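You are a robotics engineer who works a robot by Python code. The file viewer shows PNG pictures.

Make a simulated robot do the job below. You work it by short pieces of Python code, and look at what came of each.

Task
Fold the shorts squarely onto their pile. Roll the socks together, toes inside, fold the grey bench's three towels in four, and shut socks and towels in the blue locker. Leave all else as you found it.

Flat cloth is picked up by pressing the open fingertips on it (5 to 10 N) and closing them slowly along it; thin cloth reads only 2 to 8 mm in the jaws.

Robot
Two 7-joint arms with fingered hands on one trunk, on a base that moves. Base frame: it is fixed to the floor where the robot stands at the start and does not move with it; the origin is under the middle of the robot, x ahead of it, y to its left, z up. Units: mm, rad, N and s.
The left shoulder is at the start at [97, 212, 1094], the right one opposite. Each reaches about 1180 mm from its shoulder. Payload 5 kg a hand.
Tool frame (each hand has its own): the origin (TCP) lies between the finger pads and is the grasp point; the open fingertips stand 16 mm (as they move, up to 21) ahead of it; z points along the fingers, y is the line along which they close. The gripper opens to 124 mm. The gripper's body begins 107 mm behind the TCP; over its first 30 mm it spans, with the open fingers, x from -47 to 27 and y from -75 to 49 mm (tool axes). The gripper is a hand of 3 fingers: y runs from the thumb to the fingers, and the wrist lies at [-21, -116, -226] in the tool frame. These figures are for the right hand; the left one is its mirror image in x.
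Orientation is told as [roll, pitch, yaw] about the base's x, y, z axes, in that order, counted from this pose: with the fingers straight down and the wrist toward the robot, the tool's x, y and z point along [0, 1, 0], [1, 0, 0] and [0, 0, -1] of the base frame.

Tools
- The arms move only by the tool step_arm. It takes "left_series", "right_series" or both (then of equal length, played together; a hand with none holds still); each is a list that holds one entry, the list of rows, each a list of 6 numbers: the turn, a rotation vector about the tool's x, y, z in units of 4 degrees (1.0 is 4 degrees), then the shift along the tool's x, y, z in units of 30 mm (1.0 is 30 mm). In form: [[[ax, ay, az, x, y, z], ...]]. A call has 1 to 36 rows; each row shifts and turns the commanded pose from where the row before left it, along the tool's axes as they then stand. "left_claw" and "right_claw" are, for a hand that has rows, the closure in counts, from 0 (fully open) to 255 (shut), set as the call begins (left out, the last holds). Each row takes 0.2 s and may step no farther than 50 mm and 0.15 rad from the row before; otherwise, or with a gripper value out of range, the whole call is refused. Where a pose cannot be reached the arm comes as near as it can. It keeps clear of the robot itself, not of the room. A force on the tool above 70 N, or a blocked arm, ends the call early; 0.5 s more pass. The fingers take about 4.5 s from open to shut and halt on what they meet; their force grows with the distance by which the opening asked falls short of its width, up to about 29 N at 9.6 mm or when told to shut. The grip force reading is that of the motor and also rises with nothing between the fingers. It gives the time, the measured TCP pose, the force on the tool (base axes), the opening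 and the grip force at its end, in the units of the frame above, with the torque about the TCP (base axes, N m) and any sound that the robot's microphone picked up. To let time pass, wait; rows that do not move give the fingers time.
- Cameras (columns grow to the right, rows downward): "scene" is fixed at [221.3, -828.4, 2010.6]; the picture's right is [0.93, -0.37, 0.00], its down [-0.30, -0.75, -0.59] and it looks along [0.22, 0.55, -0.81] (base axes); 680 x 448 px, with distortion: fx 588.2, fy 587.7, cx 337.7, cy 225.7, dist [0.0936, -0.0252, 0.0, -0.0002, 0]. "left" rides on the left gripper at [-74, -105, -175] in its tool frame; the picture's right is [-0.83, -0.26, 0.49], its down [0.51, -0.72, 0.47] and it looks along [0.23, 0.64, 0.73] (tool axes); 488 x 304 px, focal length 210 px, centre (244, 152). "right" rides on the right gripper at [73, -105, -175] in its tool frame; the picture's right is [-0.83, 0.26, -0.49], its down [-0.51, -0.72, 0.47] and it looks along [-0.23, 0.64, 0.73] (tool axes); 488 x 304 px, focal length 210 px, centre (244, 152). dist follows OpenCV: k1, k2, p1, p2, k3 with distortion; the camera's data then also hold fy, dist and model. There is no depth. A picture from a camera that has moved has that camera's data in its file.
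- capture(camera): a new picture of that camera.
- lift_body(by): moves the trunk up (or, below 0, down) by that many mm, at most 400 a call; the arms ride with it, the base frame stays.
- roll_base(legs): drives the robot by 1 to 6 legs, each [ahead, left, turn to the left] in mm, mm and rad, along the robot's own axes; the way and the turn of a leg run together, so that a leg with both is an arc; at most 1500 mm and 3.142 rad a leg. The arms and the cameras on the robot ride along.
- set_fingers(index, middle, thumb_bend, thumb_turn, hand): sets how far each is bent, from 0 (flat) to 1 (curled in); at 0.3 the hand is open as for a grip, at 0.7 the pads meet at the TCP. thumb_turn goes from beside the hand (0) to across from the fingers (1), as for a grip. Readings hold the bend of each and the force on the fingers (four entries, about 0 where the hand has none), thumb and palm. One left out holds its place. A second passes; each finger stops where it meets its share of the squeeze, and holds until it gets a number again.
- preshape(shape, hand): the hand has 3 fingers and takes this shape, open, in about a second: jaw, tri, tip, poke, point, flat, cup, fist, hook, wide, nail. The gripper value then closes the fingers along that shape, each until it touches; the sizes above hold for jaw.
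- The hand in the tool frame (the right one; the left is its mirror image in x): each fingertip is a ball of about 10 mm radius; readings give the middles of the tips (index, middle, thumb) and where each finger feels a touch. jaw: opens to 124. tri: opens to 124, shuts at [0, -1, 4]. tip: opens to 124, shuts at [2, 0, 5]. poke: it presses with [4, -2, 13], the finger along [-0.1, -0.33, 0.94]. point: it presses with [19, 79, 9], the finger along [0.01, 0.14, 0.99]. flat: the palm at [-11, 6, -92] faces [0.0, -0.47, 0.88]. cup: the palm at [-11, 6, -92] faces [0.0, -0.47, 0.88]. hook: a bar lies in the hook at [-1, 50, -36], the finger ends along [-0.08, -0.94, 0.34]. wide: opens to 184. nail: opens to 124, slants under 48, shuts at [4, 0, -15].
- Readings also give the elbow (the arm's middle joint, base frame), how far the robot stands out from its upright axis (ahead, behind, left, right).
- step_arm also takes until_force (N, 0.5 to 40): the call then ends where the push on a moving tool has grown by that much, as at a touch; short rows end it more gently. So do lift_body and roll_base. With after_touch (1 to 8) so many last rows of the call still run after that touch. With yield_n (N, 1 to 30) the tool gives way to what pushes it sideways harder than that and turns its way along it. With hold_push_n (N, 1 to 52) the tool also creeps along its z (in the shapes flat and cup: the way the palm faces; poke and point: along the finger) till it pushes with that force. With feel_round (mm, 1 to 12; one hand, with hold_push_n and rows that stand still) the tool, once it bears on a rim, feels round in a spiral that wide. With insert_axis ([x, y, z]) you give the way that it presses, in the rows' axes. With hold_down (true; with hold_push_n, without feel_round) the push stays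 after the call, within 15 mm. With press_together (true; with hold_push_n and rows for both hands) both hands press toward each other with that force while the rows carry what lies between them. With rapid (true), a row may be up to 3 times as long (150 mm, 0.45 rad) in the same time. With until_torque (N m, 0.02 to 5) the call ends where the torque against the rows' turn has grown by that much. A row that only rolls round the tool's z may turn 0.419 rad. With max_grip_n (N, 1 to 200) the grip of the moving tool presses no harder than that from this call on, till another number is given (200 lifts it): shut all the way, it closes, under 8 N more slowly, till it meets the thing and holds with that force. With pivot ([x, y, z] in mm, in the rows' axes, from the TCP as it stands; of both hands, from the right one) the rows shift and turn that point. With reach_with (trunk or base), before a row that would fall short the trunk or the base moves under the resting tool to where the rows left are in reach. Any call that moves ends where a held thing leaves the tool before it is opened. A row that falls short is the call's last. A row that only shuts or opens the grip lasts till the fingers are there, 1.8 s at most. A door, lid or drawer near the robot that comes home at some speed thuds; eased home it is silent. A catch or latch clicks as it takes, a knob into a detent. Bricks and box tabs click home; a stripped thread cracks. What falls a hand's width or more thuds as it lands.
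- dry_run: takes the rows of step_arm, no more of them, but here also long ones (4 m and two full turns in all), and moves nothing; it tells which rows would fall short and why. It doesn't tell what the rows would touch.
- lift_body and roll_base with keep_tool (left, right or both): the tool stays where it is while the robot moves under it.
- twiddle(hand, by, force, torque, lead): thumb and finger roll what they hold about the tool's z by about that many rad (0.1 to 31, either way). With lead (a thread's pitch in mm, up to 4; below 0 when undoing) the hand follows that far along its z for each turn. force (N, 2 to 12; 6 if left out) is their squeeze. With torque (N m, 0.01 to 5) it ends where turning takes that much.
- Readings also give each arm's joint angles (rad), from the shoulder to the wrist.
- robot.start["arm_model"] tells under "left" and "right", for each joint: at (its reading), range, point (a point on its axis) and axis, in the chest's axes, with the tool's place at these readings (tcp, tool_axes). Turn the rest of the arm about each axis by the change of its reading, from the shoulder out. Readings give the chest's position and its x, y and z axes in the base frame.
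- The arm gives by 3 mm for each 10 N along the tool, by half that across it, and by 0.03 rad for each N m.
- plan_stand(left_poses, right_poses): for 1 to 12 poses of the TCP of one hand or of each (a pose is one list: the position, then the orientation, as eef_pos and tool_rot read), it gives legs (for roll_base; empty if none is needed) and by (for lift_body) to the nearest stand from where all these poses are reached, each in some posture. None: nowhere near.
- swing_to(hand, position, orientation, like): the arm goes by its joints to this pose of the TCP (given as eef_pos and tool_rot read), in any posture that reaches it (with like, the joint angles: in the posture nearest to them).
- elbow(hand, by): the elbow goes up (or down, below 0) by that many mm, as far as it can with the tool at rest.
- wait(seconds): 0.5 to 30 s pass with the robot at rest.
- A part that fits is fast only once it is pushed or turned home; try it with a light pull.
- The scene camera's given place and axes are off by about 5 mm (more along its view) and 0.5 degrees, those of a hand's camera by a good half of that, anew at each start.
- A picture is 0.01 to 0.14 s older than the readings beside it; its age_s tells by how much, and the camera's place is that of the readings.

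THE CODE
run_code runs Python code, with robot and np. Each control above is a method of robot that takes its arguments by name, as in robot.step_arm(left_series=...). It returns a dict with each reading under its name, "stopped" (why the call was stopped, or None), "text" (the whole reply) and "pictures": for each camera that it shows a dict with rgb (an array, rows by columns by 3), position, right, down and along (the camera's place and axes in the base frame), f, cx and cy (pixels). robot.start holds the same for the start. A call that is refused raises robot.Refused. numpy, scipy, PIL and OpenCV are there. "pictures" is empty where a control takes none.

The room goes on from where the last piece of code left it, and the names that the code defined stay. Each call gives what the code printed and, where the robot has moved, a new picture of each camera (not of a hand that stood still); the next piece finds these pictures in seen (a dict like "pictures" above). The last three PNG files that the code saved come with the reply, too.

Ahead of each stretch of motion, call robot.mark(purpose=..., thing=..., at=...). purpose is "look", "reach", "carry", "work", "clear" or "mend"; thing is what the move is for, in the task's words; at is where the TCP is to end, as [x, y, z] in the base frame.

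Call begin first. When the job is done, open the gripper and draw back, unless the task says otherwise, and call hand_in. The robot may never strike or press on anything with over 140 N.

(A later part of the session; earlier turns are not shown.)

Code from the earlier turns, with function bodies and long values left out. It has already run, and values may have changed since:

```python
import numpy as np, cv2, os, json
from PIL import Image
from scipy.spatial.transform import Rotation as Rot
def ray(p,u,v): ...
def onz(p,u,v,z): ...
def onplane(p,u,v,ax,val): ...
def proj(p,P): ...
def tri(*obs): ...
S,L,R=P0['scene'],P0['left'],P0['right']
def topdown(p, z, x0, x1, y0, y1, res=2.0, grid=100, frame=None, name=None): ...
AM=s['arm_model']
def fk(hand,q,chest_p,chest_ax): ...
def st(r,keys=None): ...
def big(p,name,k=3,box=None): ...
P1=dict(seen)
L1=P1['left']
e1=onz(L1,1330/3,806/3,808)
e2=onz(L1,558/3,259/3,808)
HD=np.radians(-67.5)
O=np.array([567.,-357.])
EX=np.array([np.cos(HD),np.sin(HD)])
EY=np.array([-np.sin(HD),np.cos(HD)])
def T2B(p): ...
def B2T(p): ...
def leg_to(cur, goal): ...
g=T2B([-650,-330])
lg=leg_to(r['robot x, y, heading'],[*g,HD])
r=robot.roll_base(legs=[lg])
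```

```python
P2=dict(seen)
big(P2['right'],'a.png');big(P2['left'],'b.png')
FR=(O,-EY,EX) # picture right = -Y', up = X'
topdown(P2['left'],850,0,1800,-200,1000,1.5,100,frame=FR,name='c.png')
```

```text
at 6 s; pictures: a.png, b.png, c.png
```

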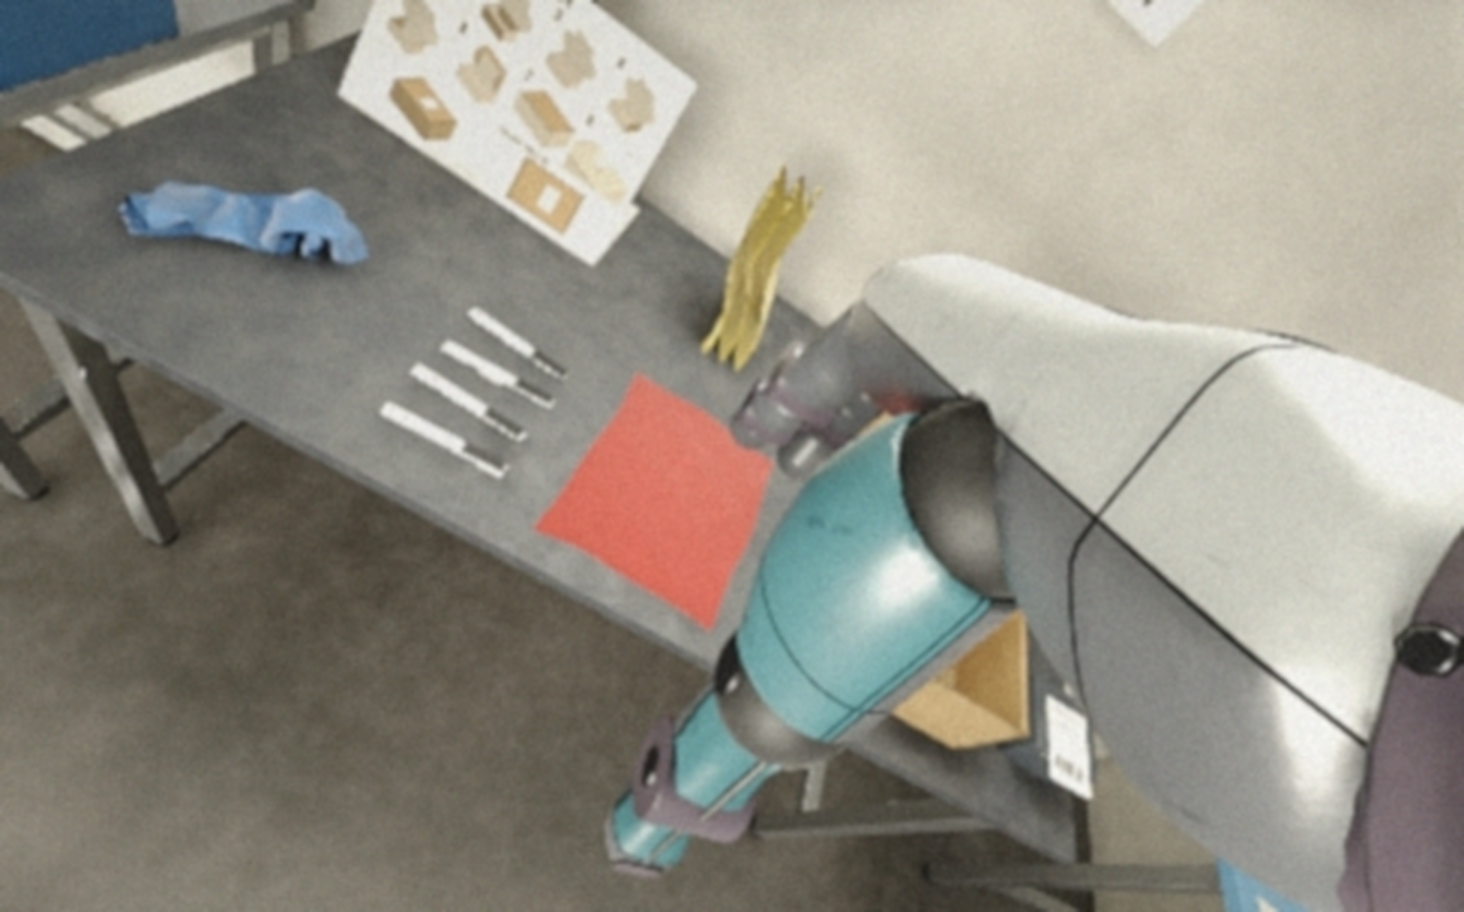

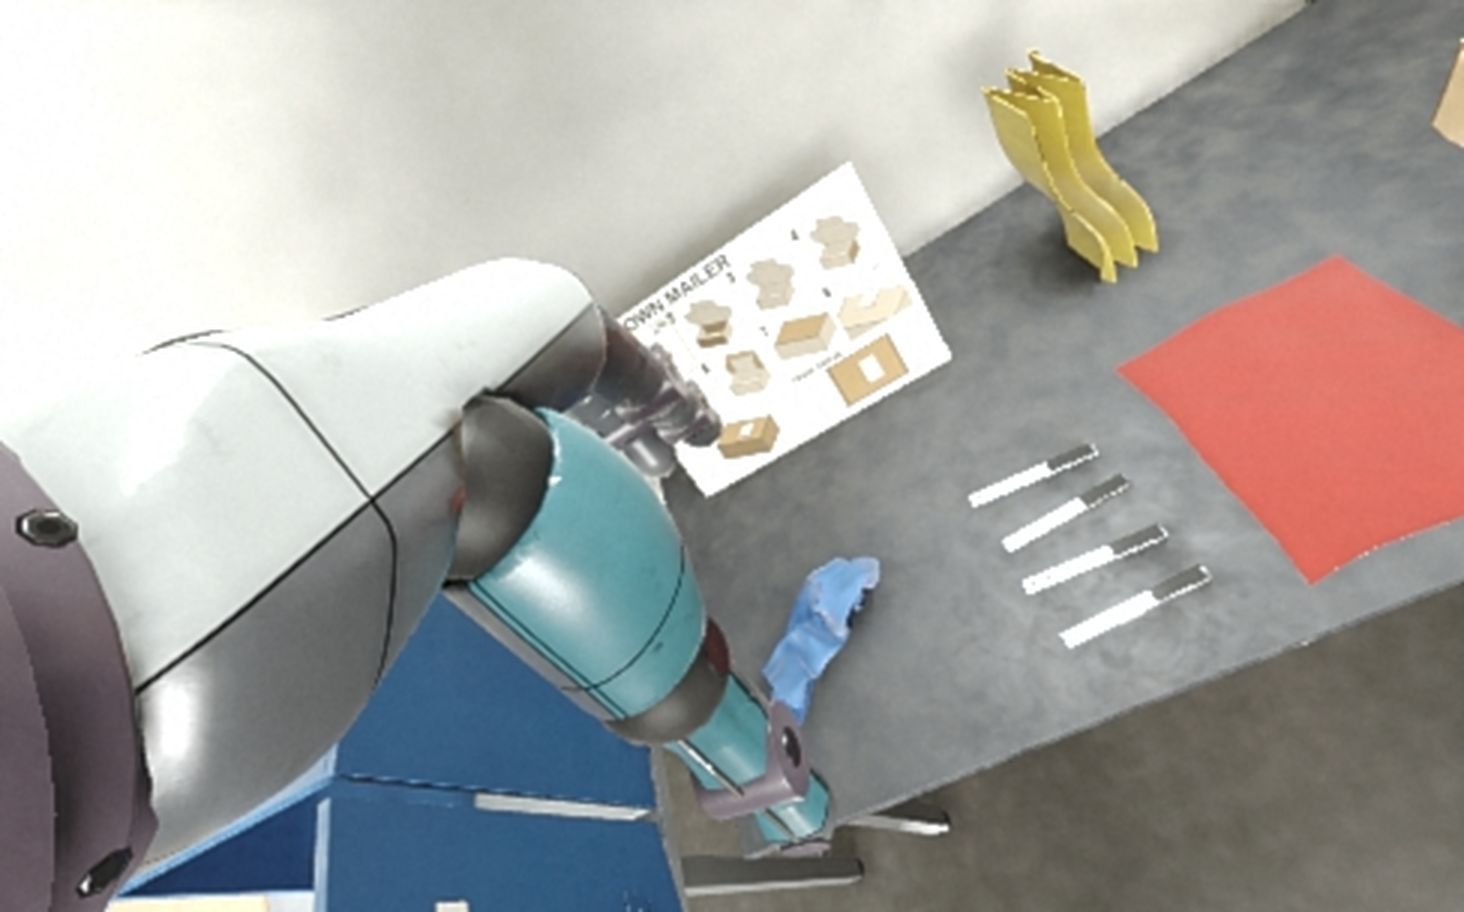

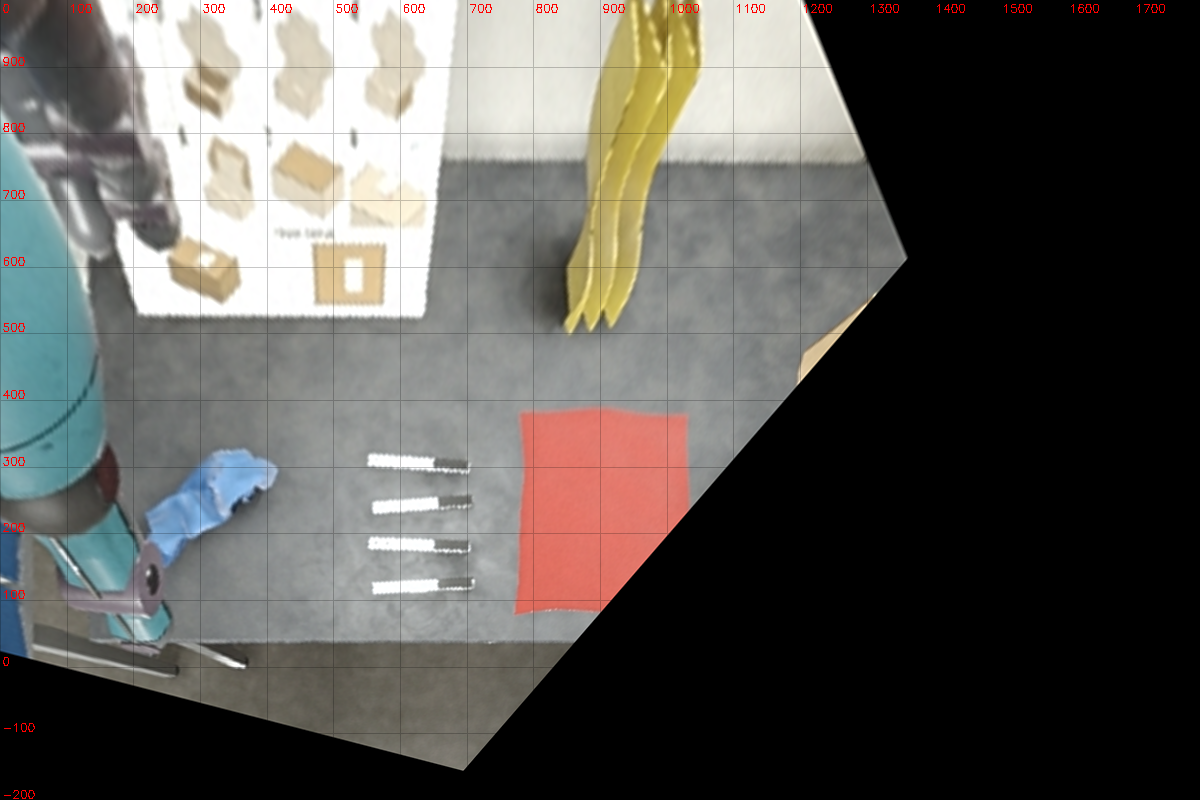

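```python
topdown(P1['left'],806,-2000,100,-300,900,1.6,100,frame=FR,name='a.png')
for uv in [(445,237),(467,262),(395,287)]:
    print([B2T(onz(P1['left'],uv[0]/3,uv[1]/3,z)) for z in (750,850,900)])
print('white corner',B2T(tri((P1['left'],445/3,237/3),(L,398/3,196/3))[0]))
print('white leg',B2T(onz(P1['right'],405/3,122/3,0)),B2T(onz(S,1238/2,265/2,0)))
print('wall corner',B2T(onz(P1['left'],672/3,135/3,0)))
for nm,a,b in [('pile fl',(572,240),(519,183)),('shorts hemL',(628,280),(572,218)),('hem R',(790,378),(733,306)),('waist R',(911,170),(882,75)),('sock toe',(797,412),(741,341))]:
    X,e=tri((P1['left'],a[0]/3,a[1]/3),(L,b[0]/3,b[1]/3));print(nm,B2T(X),e)
```

```text
[array([-168.2, 2784.1,  750. ]), array([-164. , 2462.3,  850. ]), array([-161.8, 2301.4,  900. ])]
[array([-179.1, 2439.8,  750. ]), array([-173.6, 2158.7,  850. ]), array([-170.8, 2018.2,  900. ])]
[array([-447.1, 2817.5,  750. ]), array([-409.9, 2491.7,  850. ]), array([-391.3, 2328.8,  900. ])]
white corner [-168.  2698.5  776.6]
white leg [-201.7 1872.6    0. ] [-220.4 1847.2    0. ]
wall corner [1111.  3565.3    0. ]
pile fl [  71.8 1792.2  816.5] [0.5, 0.5]
shorts hemL [  62.7 1442.9  806.7] [0.4, 0.4]
hem R [ 69.5 827.7 798.3] [1.0, 1.0]
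waist R [551.  960.5 791.6] [4.1, 4.1]
sock toe [ 29.8 769.8 789.5] [1.0, 1.0]
at 6 s; pictures: a.png
```

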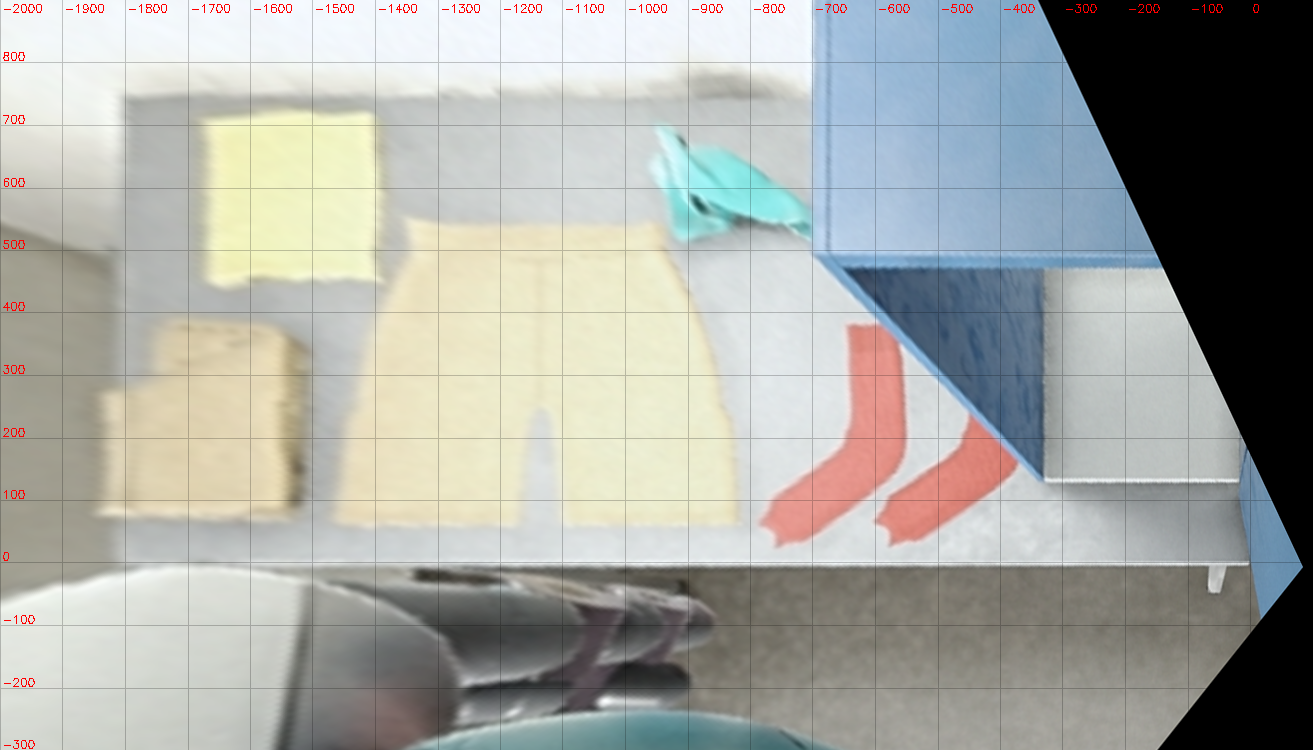

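```python
cur=r['robot x, y, heading']
HD=np.radians(-67.6)
g1=[*T2B([-640,300]),HD]; g2=[*T2B([-480,1150]),HD]
legs=[leg_to(cur,g1),leg_to(g1,g2)];print(legs)
robot.mark(purpose='reach',thing='shorts',at=list(T2B([200,1010,1420])))
r=robot.roll_base(legs=legs); print(r['text']); print(B2T(r['robot x, y, heading'][:2]))
```

```text
[[21.6873777532223, 632.4909685981089, -0.02984257434816673], [158.5162271951125, 850.2779579148382, 0.0]]
time: 19.9
left_eef_pos: [1587.8, -144.6, 1421.8]
left_tool_rot: [0.002, 0.0, -1.176]
left_ft_force: [0.3, 0.4, 0.2]
left_ft_torque: [-0.05, 0.05, -0.04]
left_width: 123.8
left_gripper_force: 0.1
left_shape: jaw
left_bend: [0.3, 0.3, 0.3, 0.97]
left_finger forces: [0.0, 0.0, 0.0, 0.0, 0.1, 0.0]
left_fingertips: [[-8.6, 70.9, 4.3], [16.2, 72.5, 4.8], [-0.5, -71.7, 2.4]]
left_joint angles: [2.147, 0.147, -1.016, 1.578, 1.075, -2.009, 1.189]
left_elbow: [1884.9, 149.1, 1401.9]
right_eef_pos: [1159.8, -95.7, 1375.6]
right_tool_rot: [0.005, 0.002, -1.178]
right_ft_force: [-0.1, 0.4, -0.2]
right_ft_torque: [-0.07, -0.02, -0.02]
right_width: 123.6
right_gripper_force: 0.1
right_shape: jaw
right_bend: [0.3, 0.3, 0.3, 0.97]
right_finger forces: [0.1, 0.1, 0.0, 0.0, 0.1, 0.1]
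right_fingertips: [[8.4, 71.4, 3.8], [-16.7, 72.0, 4.8], [0.4, -71.7, 1.4]]
right_joint angles: [0.093, 1.52, 1.114, 2.059, 1.63, -1.74, 0.454]
right_elbow: [842.9, 199.9, 1295.2]
trunk travel left (down, up): [-482.0, 82.0]
robot x, y, heading: [1451.4, 534.4, -1.178]
stands out: [780.0, 260.0, 340.0, 770.0]
chest position: [1466.7, 499.2, 1299.9]
chest axes: [[0.3571, -0.8552, -0.3755], [0.9228, 0.3852, 0.0004], [0.1443, -0.3467, 0.9268]]
[-485.1 1158.2]
at 20 s; pictures: scene, right, left
```

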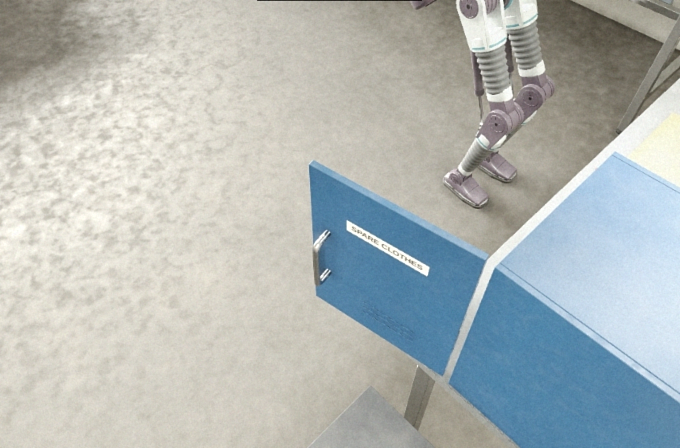

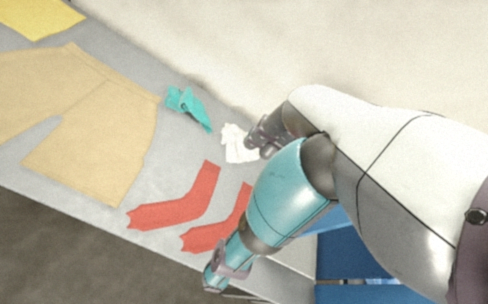

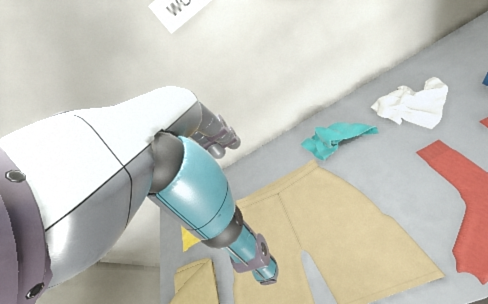

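```python
P3=dict(seen)
big(P3['right'],'a.png');big(P3['left'],'b.png')
a=topdown(P3['left'],803,-1850,-150,-100,850,1.4,100,frame=FR)
b=topdown(P3['right'],803,-1850,-150,-100,850,1.4,100,frame=FR)
Image.fromarray(np.vstack([a,b])).save('c.png')
```

```text
at 20 s; pictures: a.png, b.png, c.png
```

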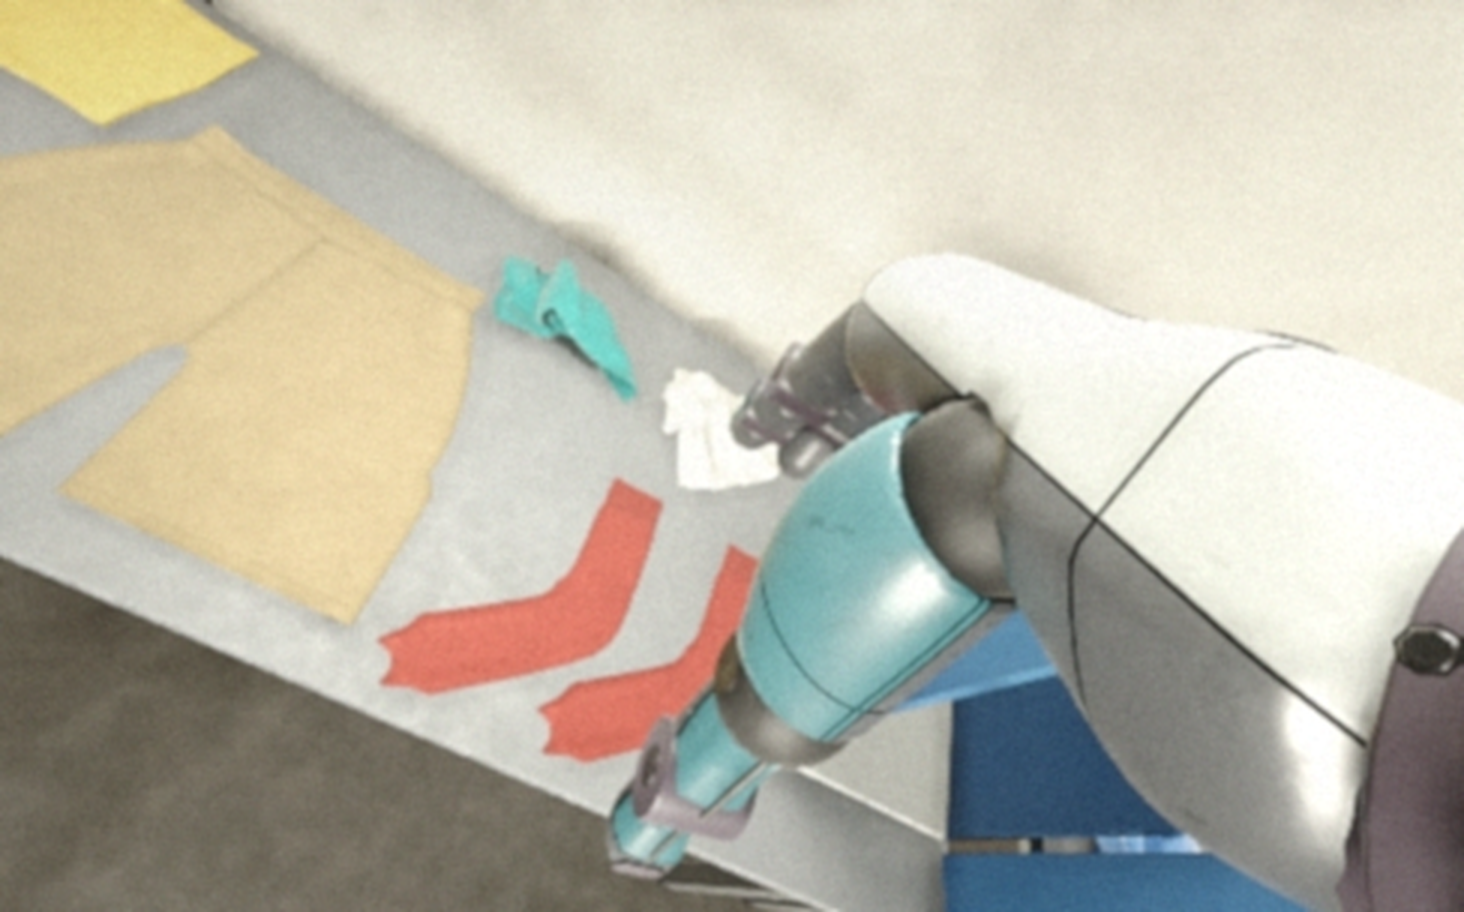

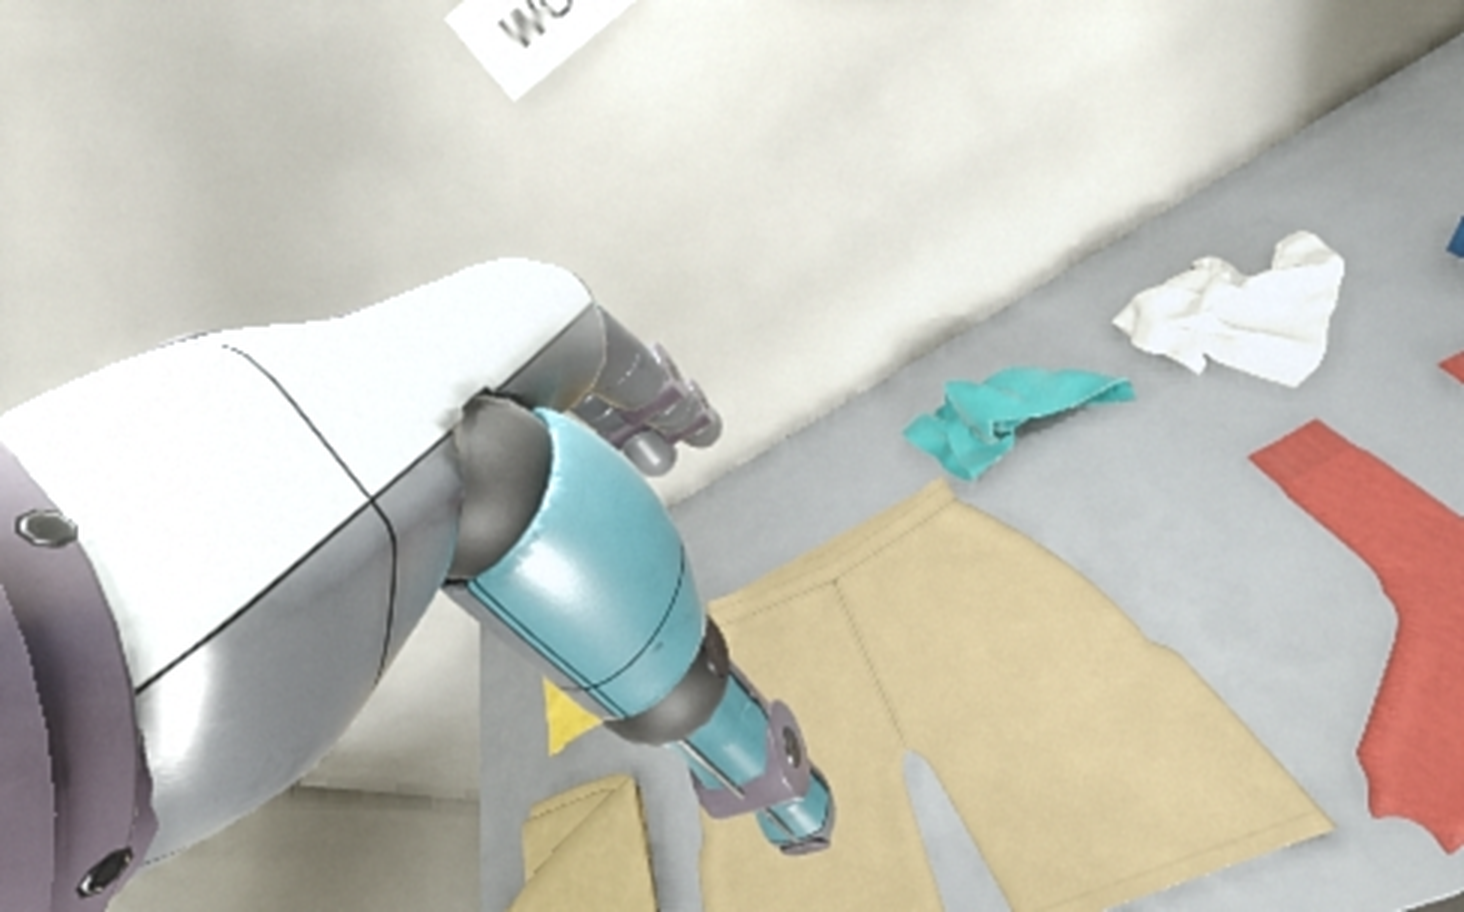

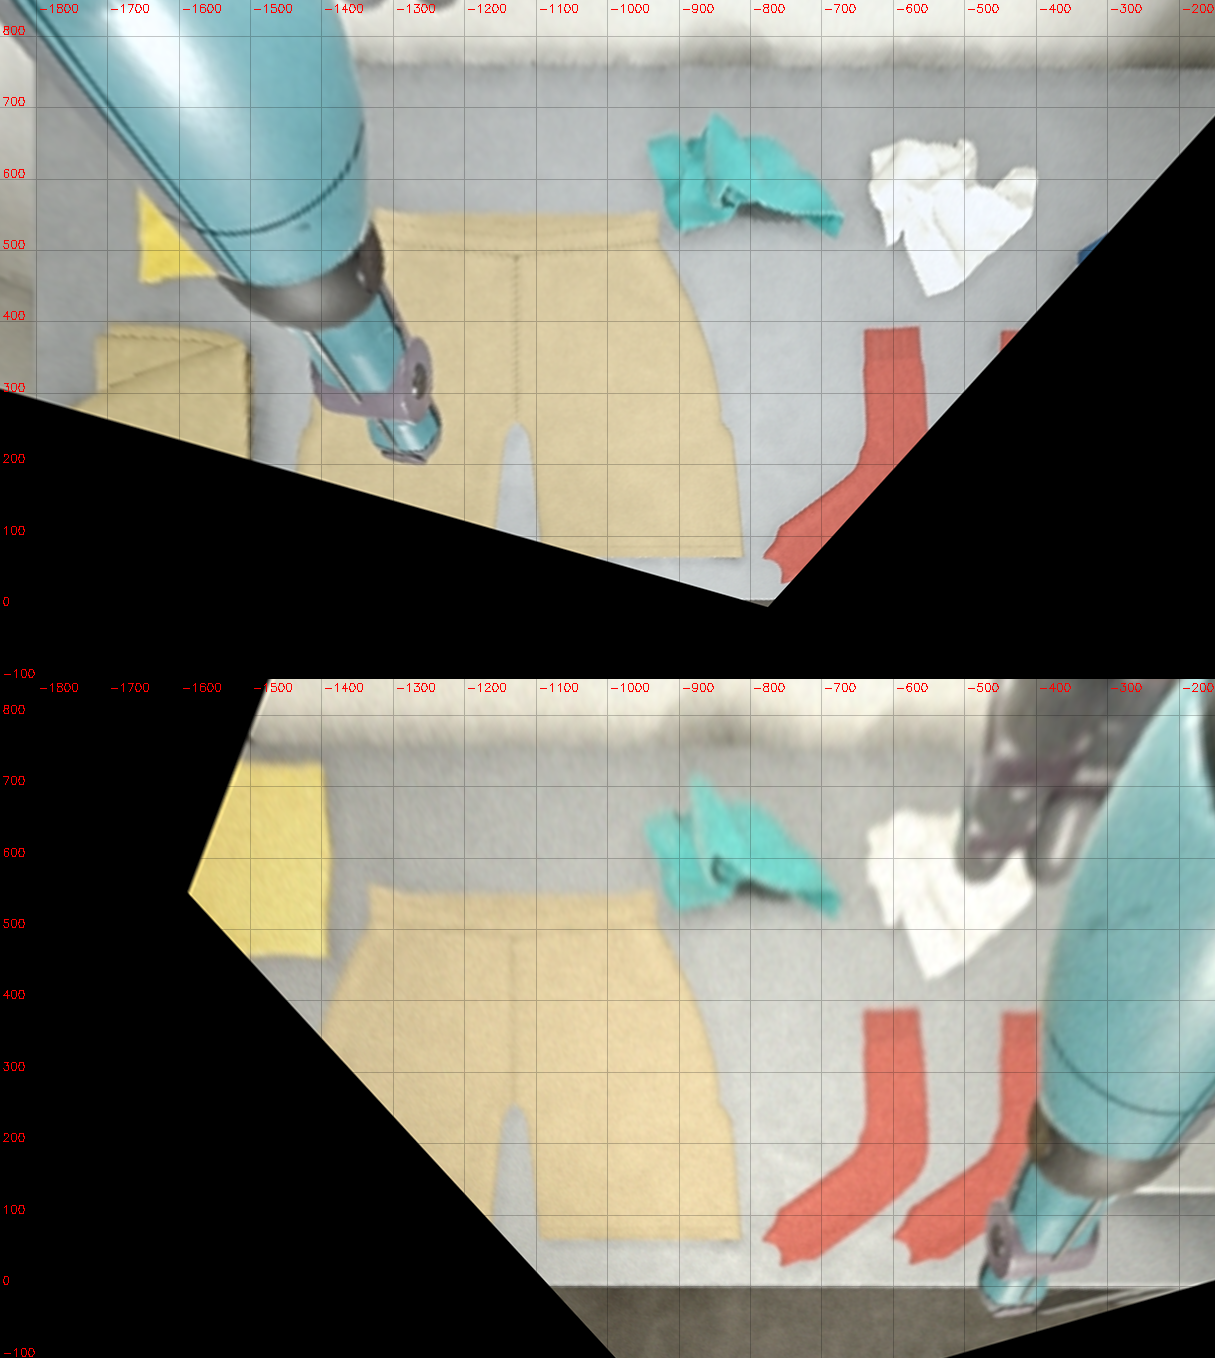

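```python
from scipy.spatial.transform import Slerp
HD=np.radians(-67.5)
R0=np.array([[0,1,0],[1,0,0],[0,0,-1.]]).T
RT=Rot.from_euler('z',HD).as_matrix()
def ori(roll=0,pitch=0,yaw=0):
    # degrees, in bench frame -> tool matrix in bench frame
    return Rot.from_euler('xyz',[roll,pitch,yaw],degrees=True).as_matrix()@R0
def rpyB(Rt): return list(map(float,Rot.from_matrix(RT@Rt@R0.T).as_euler('xyz')))
def rpyT(Rt): return Rot.from_matrix(Rt@R0.T).as_euler('xyz',degrees=True)
LAST={'r':r}
def pose(h,r=None):
    r=r or LAST['r']
    return B2T(r[h+'_eef_pos']), RT.T@Rot.from_euler('xyz',r[h+'_tool_rot']).as_matrix()@R0
def poseB(p,Rt): return [*map(float,T2B(p)),*rpyB(Rt)]
def rows_from(p,Rm,path):
    rows=[]
    for q,Q in path:
        rv=Rot.from_matrix(Rm.T@Q).as_rotvec(); d=Rm.T@(np.array(q,float)-p)
        rows.append([*map(float,rv/np.radians(4)),*map(float,d/30)]); p=np.array(q,float);Rm=Q
    return rows
def show(r):
    LAST['r']=r
    print('t',r['time'],'stopped:',r['stopped'], 'base',B2T(r['robot x, y, heading'][:2]),round(np.degrees(r['robot x, y, heading'][2]-HD),1),'chest z',r['chest position'][2])
    for h in('left','right'):
        p,Rm=pose(h,r)
        print(' ',h[0].upper(),p,'rpy',rpyT(Rm),'F',RT.T@np.array(r[h+'_ft_force']),'w',r[h+'_width'],'g',r[h+'_gripper_force'],'ff',r[h+'_finger forces'],'elb',B2T(r[h+'_elbow']))
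    known=('time','left_','right_','trunk travel','robot x','stands out','chest ')
    for ln in r['text'].split('\n'):
        if not ln.startswith(known): print('  >',ln)
    return r
show(r)
Lp=[poseB([513,950,815],ori()),poseB([513,1130,1000],ori()),poseB([513,1310,830],ori(-45))]
Rp=[poseB([110,838,815],ori()),poseB([110,1130,1100],ori()),poseB([110,1420,830],ori(-45))]
print(robot.plan_stand(left_poses=Lp,right_poses=Rp))
pL,RL=pose('left');pR,RR=pose('right')
d=robot.dry_run(left_series=[rows_from(pL,RL,[([513,950,830],ori())])],right_series=[rows_from(pR,RR,[([110,838,830],ori())])]);print(d)
```

```text
t 19.9 stopped: None base [-485.1 1158.2] 0.0 chest z 1299.9
  L [ 194.4 1024.4 1421.8] rpy [0.1 0.  0.1] F [-0.3  0.4  0.2] w 123.8 g 0.1 ff [0.0, 0.0, 0.0, 0.0, 0.1, 0.0] elb [  36.8 1411.3 1401.9]
  R [ -14.6  647.7 1375.6] rpy [0.3 0.1 0. ] F [-0.4  0.1 -0.2] w 123.6 g 0.1 ff [0.1, 0.1, 0.0, 0.0, 0.1, 0.1] elb [-408.9  468.  1295.2]
{'stopped': None, 'text': 'legs: [[150.0, 150.0, 0.0], [0.0, 0.0, -0.524]]\nby: 0.0', 'legs': [[150.0, 150.0, 0.0], [0.0, 0.0, -0.524]], 'by': 0.0, 'pictures': {}}
{'stopped': None, 'text': 'left hand would fall short: row 1 (row 1: the arm is stretched; short by 36.0 mm and 0.0 rad; the last pose is in reach with the trunk moved by -50.0 mm; with reach_with the robot looks for a place from which the rows are in reach)\nleft fingertips at the last pose, as now bent (base frame): [[1660.0, -536.0, 826.0], [1683.0, -527.0, 825.0], [1614.0, -400.0, 828.0]]\nright fingertips at the last pose, as now bent (base frame): [[1419.0, -200.0, 826.0], [1397.0, -211.0, 825.0], [1356.0, -72.0, 828.0]]', 'left hand would fall short': 'row 1 (row 1: the arm is stretched; short by 36.0 mm and 0.0 rad; the last pose is in reach with the trunk moved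 by -50.0 mm; with reach_with the robot looks for a place from which the rows are in reach)', 'left fingertips at the last pose, as now bent (base frame)': [[1660.0, -536.0, 826.0], [1683.0, -527.0, 825.0], [1614.0, -400.0, 828.0]], 'right fingertips at the last pose, as now bent (base frame)': [[1419.0, -200.0, 826.0], [1397.0, -211.0, 825.0], [1356.0, -72.0, 828.0]], 'pictures': {}}
at 20 s; pictures: scene
```

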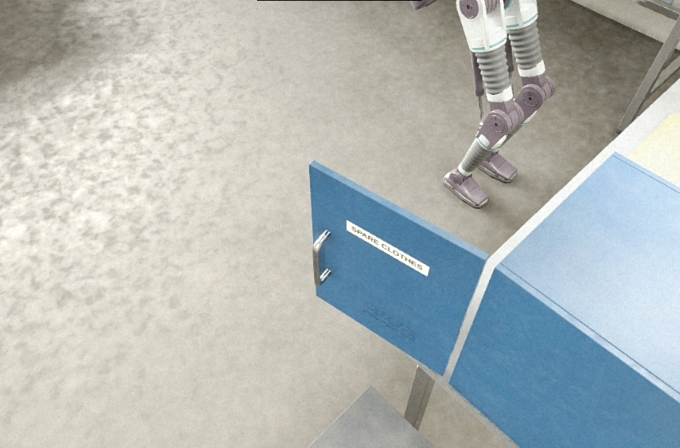

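```python
def baseT(r=None):
    r=r or LAST['r']; b=r['robot x, y, heading']
    return np.array([*B2T(b[:2]),np.degrees(b[2]-HD)])
def virt(path,vb,dz=0):
    # path as it would stand to the robot at stand vb, put about the present stand
    cb=baseT(); Q=Rot.from_euler('z',cb[2]-vb[2],degrees=True).as_matrix()
    return [(Q@(np.array(p,float)-[vb[0],vb[1],dz])+[cb[0],cb[1],0],Q@Rm) for p,Rm in path]
def dry(left=None,right=None,vb=None,dz=0,quiet=False):
    kw={}
    for h,pa in(('left',left),('right',right)):
        if pa is None: continue
        if vb is not None: pa=virt(pa,vb,dz)
        kw[h+'_series']=[rows_from(*pose(h),pa)]
    d=robot.dry_run(**kw)
    t='\n'.join(l for l in d['text'].split('\n') if 'fingertips' not in l)
    if not quiet: print(t)
    return t
def arc(p0,p1,h,n,R0_,R1_,r0=0.3,r1=1.0):
    p0=np.array(p0,float);p1=np.array(p1,float);sl=Slerp([0,1],Rot.from_matrix([R0_,R1_]));out=[]
    for i in range(1,n+1):
        a=np.pi*i/n; s_=(1-np.cos(a))/2
        p=p0+(p1-p0)*s_; p[2]+=h*np.sin(a)
        out.append((p,sl(np.clip((i/n-r0)/(r1-r0),0,1)).as_matrix()))
    return out
for vb in [(-335,1308,-30),(-335,1250,-20),(-300,1350,-35),(-335,1160,0)]:
  for roll in (-40,):
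    Lp=[([513,950,900],ori()),([513,950,818],ori())]+arc([513,950,818],[513,1306,830],130,8,ori(),ori(roll))
    Rp=[([110,838,900],ori()),([110,838,818],ori())]+arc([110,838,818],[110,1418,830],210,8,ori(),ori(roll))
    print(vb,roll);dry(Lp,Rp,vb)
```

```text
(-335, 1308, -30) -40
right hand would fall short: row 10 (row 10: joint 2, 6 at its end (1 is at the shoulder); short by 73.0 mm and 0.122 rad; another posture of the arm reaches the last pose; with reach_with the robot looks for a place from which the rows are in reach)
(-335, 1250, -20) -40
right hand would fall short: row 5, 6, 7, 8, 9, 10 (row 5: joint 4 at its end (1 is at the shoulder); short by 12.0 mm and 0.017 rad; another posture of the arm reaches the last pose; with reach_with the robot looks for a place from which the rows are in reach)
(-300, 1350, -35) -40
right hand would fall short: row 10 (row 10: joint 2, 6 at its end (1 is at the shoulder); short by 73.0 mm and 0.122 rad; another posture of the arm reaches the last pose; with reach_with the robot looks for a place from which the rows are in reach)
(-335, 1160, 0) -40
right hand would fall short: row 1, 2, 3, 4, 5, 6, 7, 8, 9, 10 (row 1: joint 4 at its end (1 is at the shoulder); short by 211.0 mm and 0.0 rad; another posture of the arm reaches the last pose; with reach_with the robot looks for a place from which the rows are in reach)
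at 20 s; pictures: scene
```

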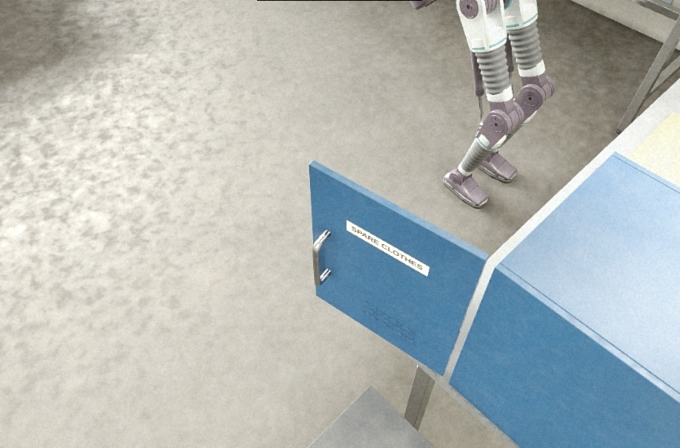

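```python
from scipy.optimize import least_squares
def chestT(r=None,vb=None,dz=0):
    r=r or LAST['r']
    cp=B2T(r['chest position']); C=RT.T@np.array(r['chest axes']).T
    if vb is not None:
        cb=baseT(r);Q=Rot.from_euler('z',vb[2]-cb[2],degrees=True).as_matrix()
        cp=Q@(cp-[cb[0],cb[1],0])+[vb[0],vb[1],dz];C=Q@C
    return cp,C
AMn={h:{k:np.array(v,float) for k,v in AM[h].items()} for h in AM}
def rodr(a,t):
    K=np.array([[0,-a[2],a[1]],[a[2],0,-a[0]],[-a[1],a[0],0]]);return np.eye(3)+np.sin(t)*K+(1-np.cos(t))*K@K
def fkT(h,q,ch):
    m=AMn[h];Rm=ch[1].copy();t=ch[0].copy();pts=[];axs=[]
    for i in range(7):
        p=m['point'][i];a=m['axis'][i]/np.linalg.norm(m['axis'][i])
        pts.append(Rm@p+t);axs.append(Rm@a)
        Ri=rodr(a,q[i]-m['at'][i]);t=t+Rm@(p-Ri@p);Rm=Rm@Ri
    return np.array(pts),np.array(axs),Rm@m['tcp']+t,Rm@m['tool_axes'].T
def ik(h,p,Rm,q0,ch,it=60,center=0.02):
    lo,hi=AMn[h]['range'].T;q=np.array(q0,float);mid=(lo+hi)/2
    for k in range(it):
        pts,axs,t,A=fkT(h,q,ch)
        e=np.concatenate([(p-t)/300,Rot.from_matrix(Rm@A.T).as_rotvec()])
        J=np.vstack([np.cross(axs,t-pts).T/300,axs.T])
        g=-center*(2*(q-mid)/(hi-lo))**5*3*(k<it-8)
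        act=np.ones(7)
        for _ in range(3):
            Ja=J*act;Ji=Ja.T@np.linalg.inv(Ja@Ja.T+2e-3*np.eye(6))
            dq=Ji@e+(np.eye(7)-Ji@Ja)@(g*act);dq*=act
            bad=((q<=lo+1e-6)&(dq<0))|((q>=hi-1e-6)&(dq>0))
            if not bad.any():break
            act[bad]=0
        q=np.clip(q+dq*min(1,0.3/max(1e-9,abs(dq).max())),lo,hi)
    pts,axs,t,A=fkT(h,q,ch)
    return q,np.linalg.norm(p-t),np.linalg.norm(Rot.from_matrix(Rm@A.T).as_rotvec()),pts
ch=chestT();q=np.array(r['right_joint angles'])
for q4 in (0.035,0.5,1,1.5,2,2.3,2.513):
    q[3]=q4;pts,_,t,A=fkT('right',q,ch);print(q4,np.linalg.norm(pts[5]-pts[1]))
print(A.T@(pts[5]-t),A.T@(pts[6]-t))
```

```text
0.035 921.1938184208165
0.5 909.2845933860599
1 842.0522014079835
1.5 722.5848251421705
2 558.3861388200866
2.3 442.63524308779427
2.513 354.430901221166
[ -21.3 -115.7 -225.5] [ -21.3  -82.7 -181.6]
at 20 s; pictures: none, as the robot has not moved
```

```python
def segd(a,b,c,d):
    s=np.linspace(0,1,12)[:,None];A=a+(b-a)*s;B=c+(d-c)*s
    return np.linalg.norm(A[:,None]-B[None],axis=2).min()
def simpath(Lp,Rp,vb=None,dz=0,qL=None,qR=None,verbose=False):
    ch=chestT(vb=vb,dz=dz);qs={'left':np.array(qL if qL is not None else LAST['r']['left_joint angles']),'right':np.array(qR if qR is not None else LAST['r']['right_joint angles'])}
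    mind=1e9;worst={'left':0,'right':0};n=len(Lp or Rp)
    for i in range(n):
        S_={}
        for h,pa in(('left',Lp),('right',Rp)):
            if pa is None:
                pts,_,t,_=fkT(h,qs[h],ch)
            else:
                q,e,er,pts=ik(h,np.array(pa[i][0],float),pa[i][1],qs[h],ch);qs[h]=q;worst[h]=max(worst[h],e+300*er);t=np.array(pa[i][0],float)
                if verbose: print(i,h,np.round(q,2).tolist(),round(e,1),'elb',pts[3],'wr',pts[5])
            S_[h]=[(pts[1],pts[3]),(pts[3],pts[5]),(pts[5],t)]
        dd=min(segd(*a,*b) for a in S_['left'] for b in S_['right']);mind=min(mind,dd)
    return {k:round(v,1) for k,v in worst.items()},round(mind)
for vb in [(-335,1308,-30),(-360,1330,-25),(-360,1380,-30),(-380,1300,-20)]:
  for rr,yy in ((-25,0),(-35,20),(-40,30)):
    Lp=[([513,950,900],ori()),([513,950,818],ori())]+arc([513,950,818],[513,1306,830],130,8,ori(),ori(-40))
    Re=Rot.from_euler('x',rr,degrees=True).as_matrix()@ori(0,0,yy)
    Rp=[([110,838,900],ori()),([110,838,818],ori())]+arc([110,838,818],[110,1418,830],210,8,ori(),Re)
    print(vb,rr,yy,simpath(Lp,Rp,vb),dry(Lp,Rp,vb,quiet=True)[:170])
```

```text
(-335, 1308, -30) -25 0 ({'left': np.float64(0.0), 'right': np.float64(457.8)}, 308) every row is in reach
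(-335, 1308, -30) -35 20 ({'left': np.float64(0.0), 'right': np.float64(462.6)}, 308) every row is in reach
(-335, 1308, -30) -40 30 ({'left': np.float64(0.0), 'right': np.float64(469.6)}, 308) every row is in reach
(-360, 1330, -25) -25 0 ({'left': np.float64(0.0), 'right': np.float64(411.0)}, 299) every row is in reach
(-360, 1330, -25) -35 20 ({'left': np.float64(0.0), 'right': np.float64(415.3)}, 299) every row is in reach
(-360, 1330, -25) -40 30 ({'left': np.float64(0.0), 'right': np.float64(421.8)}, 299) every row is in reach
(-360, 1380, -30) -25 0 ({'left': np.float64(0.0), 'right': np.float64(390.0)}, 307) every row is in reach
(-360, 1380, -30) -35 20 ({'left': np.float64(0.0), 'right': np.float64(395.2)}, 307) every row is in reach
(-360, 1380, -30) -40 30 ({'left': np.float64(0.0), 'right': np.float64(402.2)}, 307) every row is in reach
(-380, 1300, -20) -25 0 ({'left': np.float64(0.0), 'right': np.float64(413.0)}, 286) every row is in reach
(-380, 1300, -20) -35 20 ({'left': np.float64(0.0), 'right': np.float64(417.1)}, 286) every row is in reach
(-380, 1300, -20) -40 30 ({'left': np.float64(0.0), 'right': np.float64(423.0)}, 286) every row is in reach
at 20 s; pictures: scene
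```

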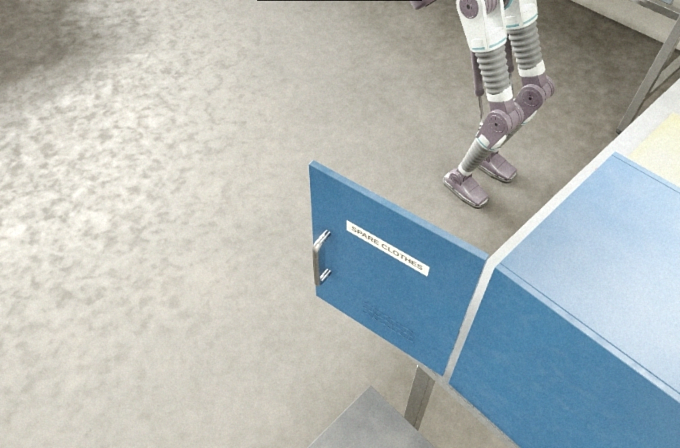

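```python
def lin(p0,R0_,p1,R1_,n):
    sl=Slerp([0,1],Rot.from_matrix([R0_,R1_]));p0=np.array(p0,float);p1=np.array(p1,float)
    return [(p0+(p1-p0)*i/n,sl(i/n).as_matrix()) for i in range(1,n+1)]
vb=(-360,1330,-25)
def carried(h,vb):
    p,Rm=pose(h);cb=baseT();Q=Rot.from_euler('z',vb[2]-cb[2],degrees=True).as_matrix()
    return Q@(p-[cb[0],cb[1],0])+[vb[0],vb[1],0],Q@Rm
print(carried('left',vb)[0],carried('right',vb)[0])
Re=Rot.from_euler('x',-35,degrees=True).as_matrix()@ori(0,0,15)
Lp=lin(*carried('left',vb),[513,950,818],ori(),6)+arc([513,950,818],[513,1306,830],130,8,ori(),ori(-40))
Rp=lin(*carried('right',vb),[110,838,818],ori(),6)+arc([110,838,818],[110,1418,830],210,8,ori(),Re)
np.set_printoptions(precision=1,suppress=True,linewidth=200)
print(simpath(Lp,Rp,vb,verbose=True))
```

```text
[ 199.3  921.5 1421.8] [-149.4  668.4 1375.6]
0 left [2.27, 0.3, -1.42, 1.64, 1.25, -1.68, 1.36] 0.0 elb [ 227.7 1410.7 1443.2] wr [ 150.7  986.8 1546.7]
0 right [-0.02, 1.46, 1.02, 2.19, 1.55, -1.56, 0.48] 0.0 elb [-590.2  676.2 1265.3] wr [-221.9  717.  1508.3]
1 left [2.21, 0.34, -1.57, 1.64, 1.17, -1.56, 1.44] 0.0 elb [ 240.5 1423.7 1407.7] wr [ 198.9  984.2 1446. ]
1 right [-0.1, 1.46, 0.86, 2.28, 1.43, -1.35, 0.5] 0.0 elb [-590.   676.5 1258.8] wr [-179.9  737.  1415.3]
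2 left [2.08, 0.35, -1.62, 1.58, 1.04, -1.49, 1.47] 0.0 elb [ 251.8 1424.4 1345.9] wr [ 247.6  981.3 1345.4]
2 right [-0.15, 1.55, 0.62, 2.3, 1.28, -1.09, 0.58] 0.0 elb [-569.8  666.9 1287.8] wr [-137.3  756.9 1322.3]
3 left [1.92, 0.34, -1.62, 1.46, 0.9, -1.42, 1.48] 0.0 elb [ 253.4 1418.2 1273.4] wr [ 296.9  978.2 1244.8]
3 right [-0.28, 1.82, 0.4, 2.26, 1.07, -0.72, 0.82] 0.0 elb [-493.3  651.9 1375.5] wr [ -94.   776.8 1229.4]
4 left [1.76, 0.3, -1.57, 1.26, 0.76, -1.34, 1.45] 0.0 elb [ 241.4 1401.6 1199.6] wr [ 346.8  974.8 1144.1]
4 right [-0.6, 2.06, 0.46, 2.17, 0.71, -0.52, 1.2] 0.0 elb [-375.1  647.  1397.9] wr [ -50.2  796.8 1136.4]
5 left [1.61, 0.2, -1.49, 0.96, 0.64, -1.21, 1.39] 0.0 elb [ 213.3 1364.  1134.4] wr [ 397.3  971.3 1043.5]
5 right [-0.88, 2.23, 0.55, 2.02, 0.39, -0.45, 1.49] 0.0 elb [-274.5  655.1 1356.6] wr [  -5.8  816.7 1043.5]
6 left [1.63, 0.26, -1.43, 1.08, 0.63, -1.3, 1.37] 0.0 elb [ 224.8 1389.5 1147.2] wr [ 397.3  984.9 1093.7]
6 right [-0.69, 2.23, 0.51, 2.14, 0.6, -0.5, 1.38] 0.0 elb [-292.3  662.  1412.4] wr [  -5.8  838.8 1124.3]
7 left [1.66, 0.36, -1.4, 1.23, 0.66, -1.37, 1.36] 0.0 elb [ 238.3 1436.3 1162.3] wr [ 397.3 1023.5 1137.2]
7 right [-0.61, 2.25, 0.62, 2.27, 0.77, -0.65, 1.33] 0.0 elb [-293.   669.6 1438.7] wr [  -5.8  901.7 1193.7]
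8 left [1.65, 0.52, -1.35, 1.42, 0.68, -1.36, 1.38] 0.0 elb [ 243.9 1513.7 1168. ] wr [ 397.3 1098.  1165.1]
8 right [-0.67, 2.36, 0.85, 2.38, 0.85, -0.9, 1.4] 0.0 elb [-235.4  691.  1449.3] wr [  -3.4 1007.4 1243.2]
9 left [1.58, 0.71, -1.28, 1.58, 0.71, -1.27, 1.41] 0.0 elb [ 230.3 1603.9 1162. ] wr [ 397.3 1193.6 1170.8]
9 right [-0.92, 2.57, 1.23, 2.41, 0.92, -1.31, 1.42] 0.0 elb [-124.4  732.2 1390.3] wr [  -0.2 1138.1 1263. ]
10 left [1.48, 0.87, -1.2, 1.69, 0.73, -1.11, 1.42] 0.0 elb [ 200.  1684.9 1151.9] wr [ 397.3 1288.2 1153.4]
10 right [-1.15, 2.57, 1.43, 2.45, 0.84, -1.39, 1.3] 66.4 elb [-112.6  728.3 1301.4] wr [ -18.5 1158.8 1254. ]
11 left [1.35, 1.0, -1.13, 1.72, 0.76, -0.91, 1.42] 0.0 elb [ 163.2 1746.1 1141.7] wr [ 397.3 1370.9 1114.1]
11 right [-1.15, 2.57, 1.34, 2.46, 0.74, -1.24, 1.29] 139.1 elb [-113.   728.  1298.1] wr [ -30.7 1156.9 1223.4]
12 left [1.2, 1.07, -1.07, 1.7, 0.77, -0.69, 1.43] 0.0 elb [ 132.4 1780.7 1128.2] wr [ 397.3 1432.7 1057.1]
12 right [-1.15, 2.57, 1.21, 2.46, 0.62, -1.12, 1.27] 201.6 elb [-114.   727.2 1293.8] wr [ -37.4 1149.2 1182.2]
13 left [1.07, 1.06, -1.02, 1.62, 0.78, -0.47, 1.43] 0.0 elb [ 113.4 1787.9 1103. ] wr [ 397.3 1467.3  989. ]
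13 right [-1.15, 2.57, 1.15, 2.38, 0.65, -0.98, 1.14] 242.1 elb [-114.7  726.7 1291.6] wr [ -13.7 1135.4 1153.3]
({'left': np.float64(0.0), 'right': np.float64(423.1)}, 301)
at 20 s; pictures: none, as the robot has not moved
```

```python
def drive(*stands,**kw):
    cur=LAST['r']['robot x, y, heading'];legs=[]
    for vb in stands:
        g=[*T2B(vb[:2]),HD+np.radians(vb[2])];legs.append(leg_to(cur,g));cur=g
    return show(robot.roll_base(legs=legs,**kw))
def mark(purpose,thing,p): robot.mark(purpose=purpose,thing=thing,at=[float(v) for v in T2B(p)])
mark('reach','shorts',[513,950,818])
r=drive((-360,1330,-25))
Lp=lin(*pose('left'),[513,950,818],ori(),6)+arc([513,950,818],[513,1306,830],130,8,ori(),ori(-40))
Rp=lin(*pose('right'),[110,838,818],ori(),6)+arc([110,838,818],[110,1418,830],210,8,ori(),Re)
dry(Lp,Rp)
```

```text
t 22.9 stopped: None base [-364.3 1332.1] -24.7 chest z 1300.0
  L [ 198.4  922.9 1421.8] rpy [  0.1   0.  -24.8] F [-0.2 -0.2  0.5] w 123.8 g 0.1 ff [0.0, 0.0, 0.0, 0.1, 0.1, 0.1] elb [ 218.6 1340.5 1401.9]
  R [-149.4  668.9 1375.9] rpy [  0.3   0.1 -24.8] F [0.3 0.1 0.3] w 123.6 g 0.0 ff [0.0, 0.1, 0.0, 0.0, 0.0, 0.1] elb [-582.7  671.  1295. ]
every row is in reach
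at 23 s; pictures: scene, right, left
```

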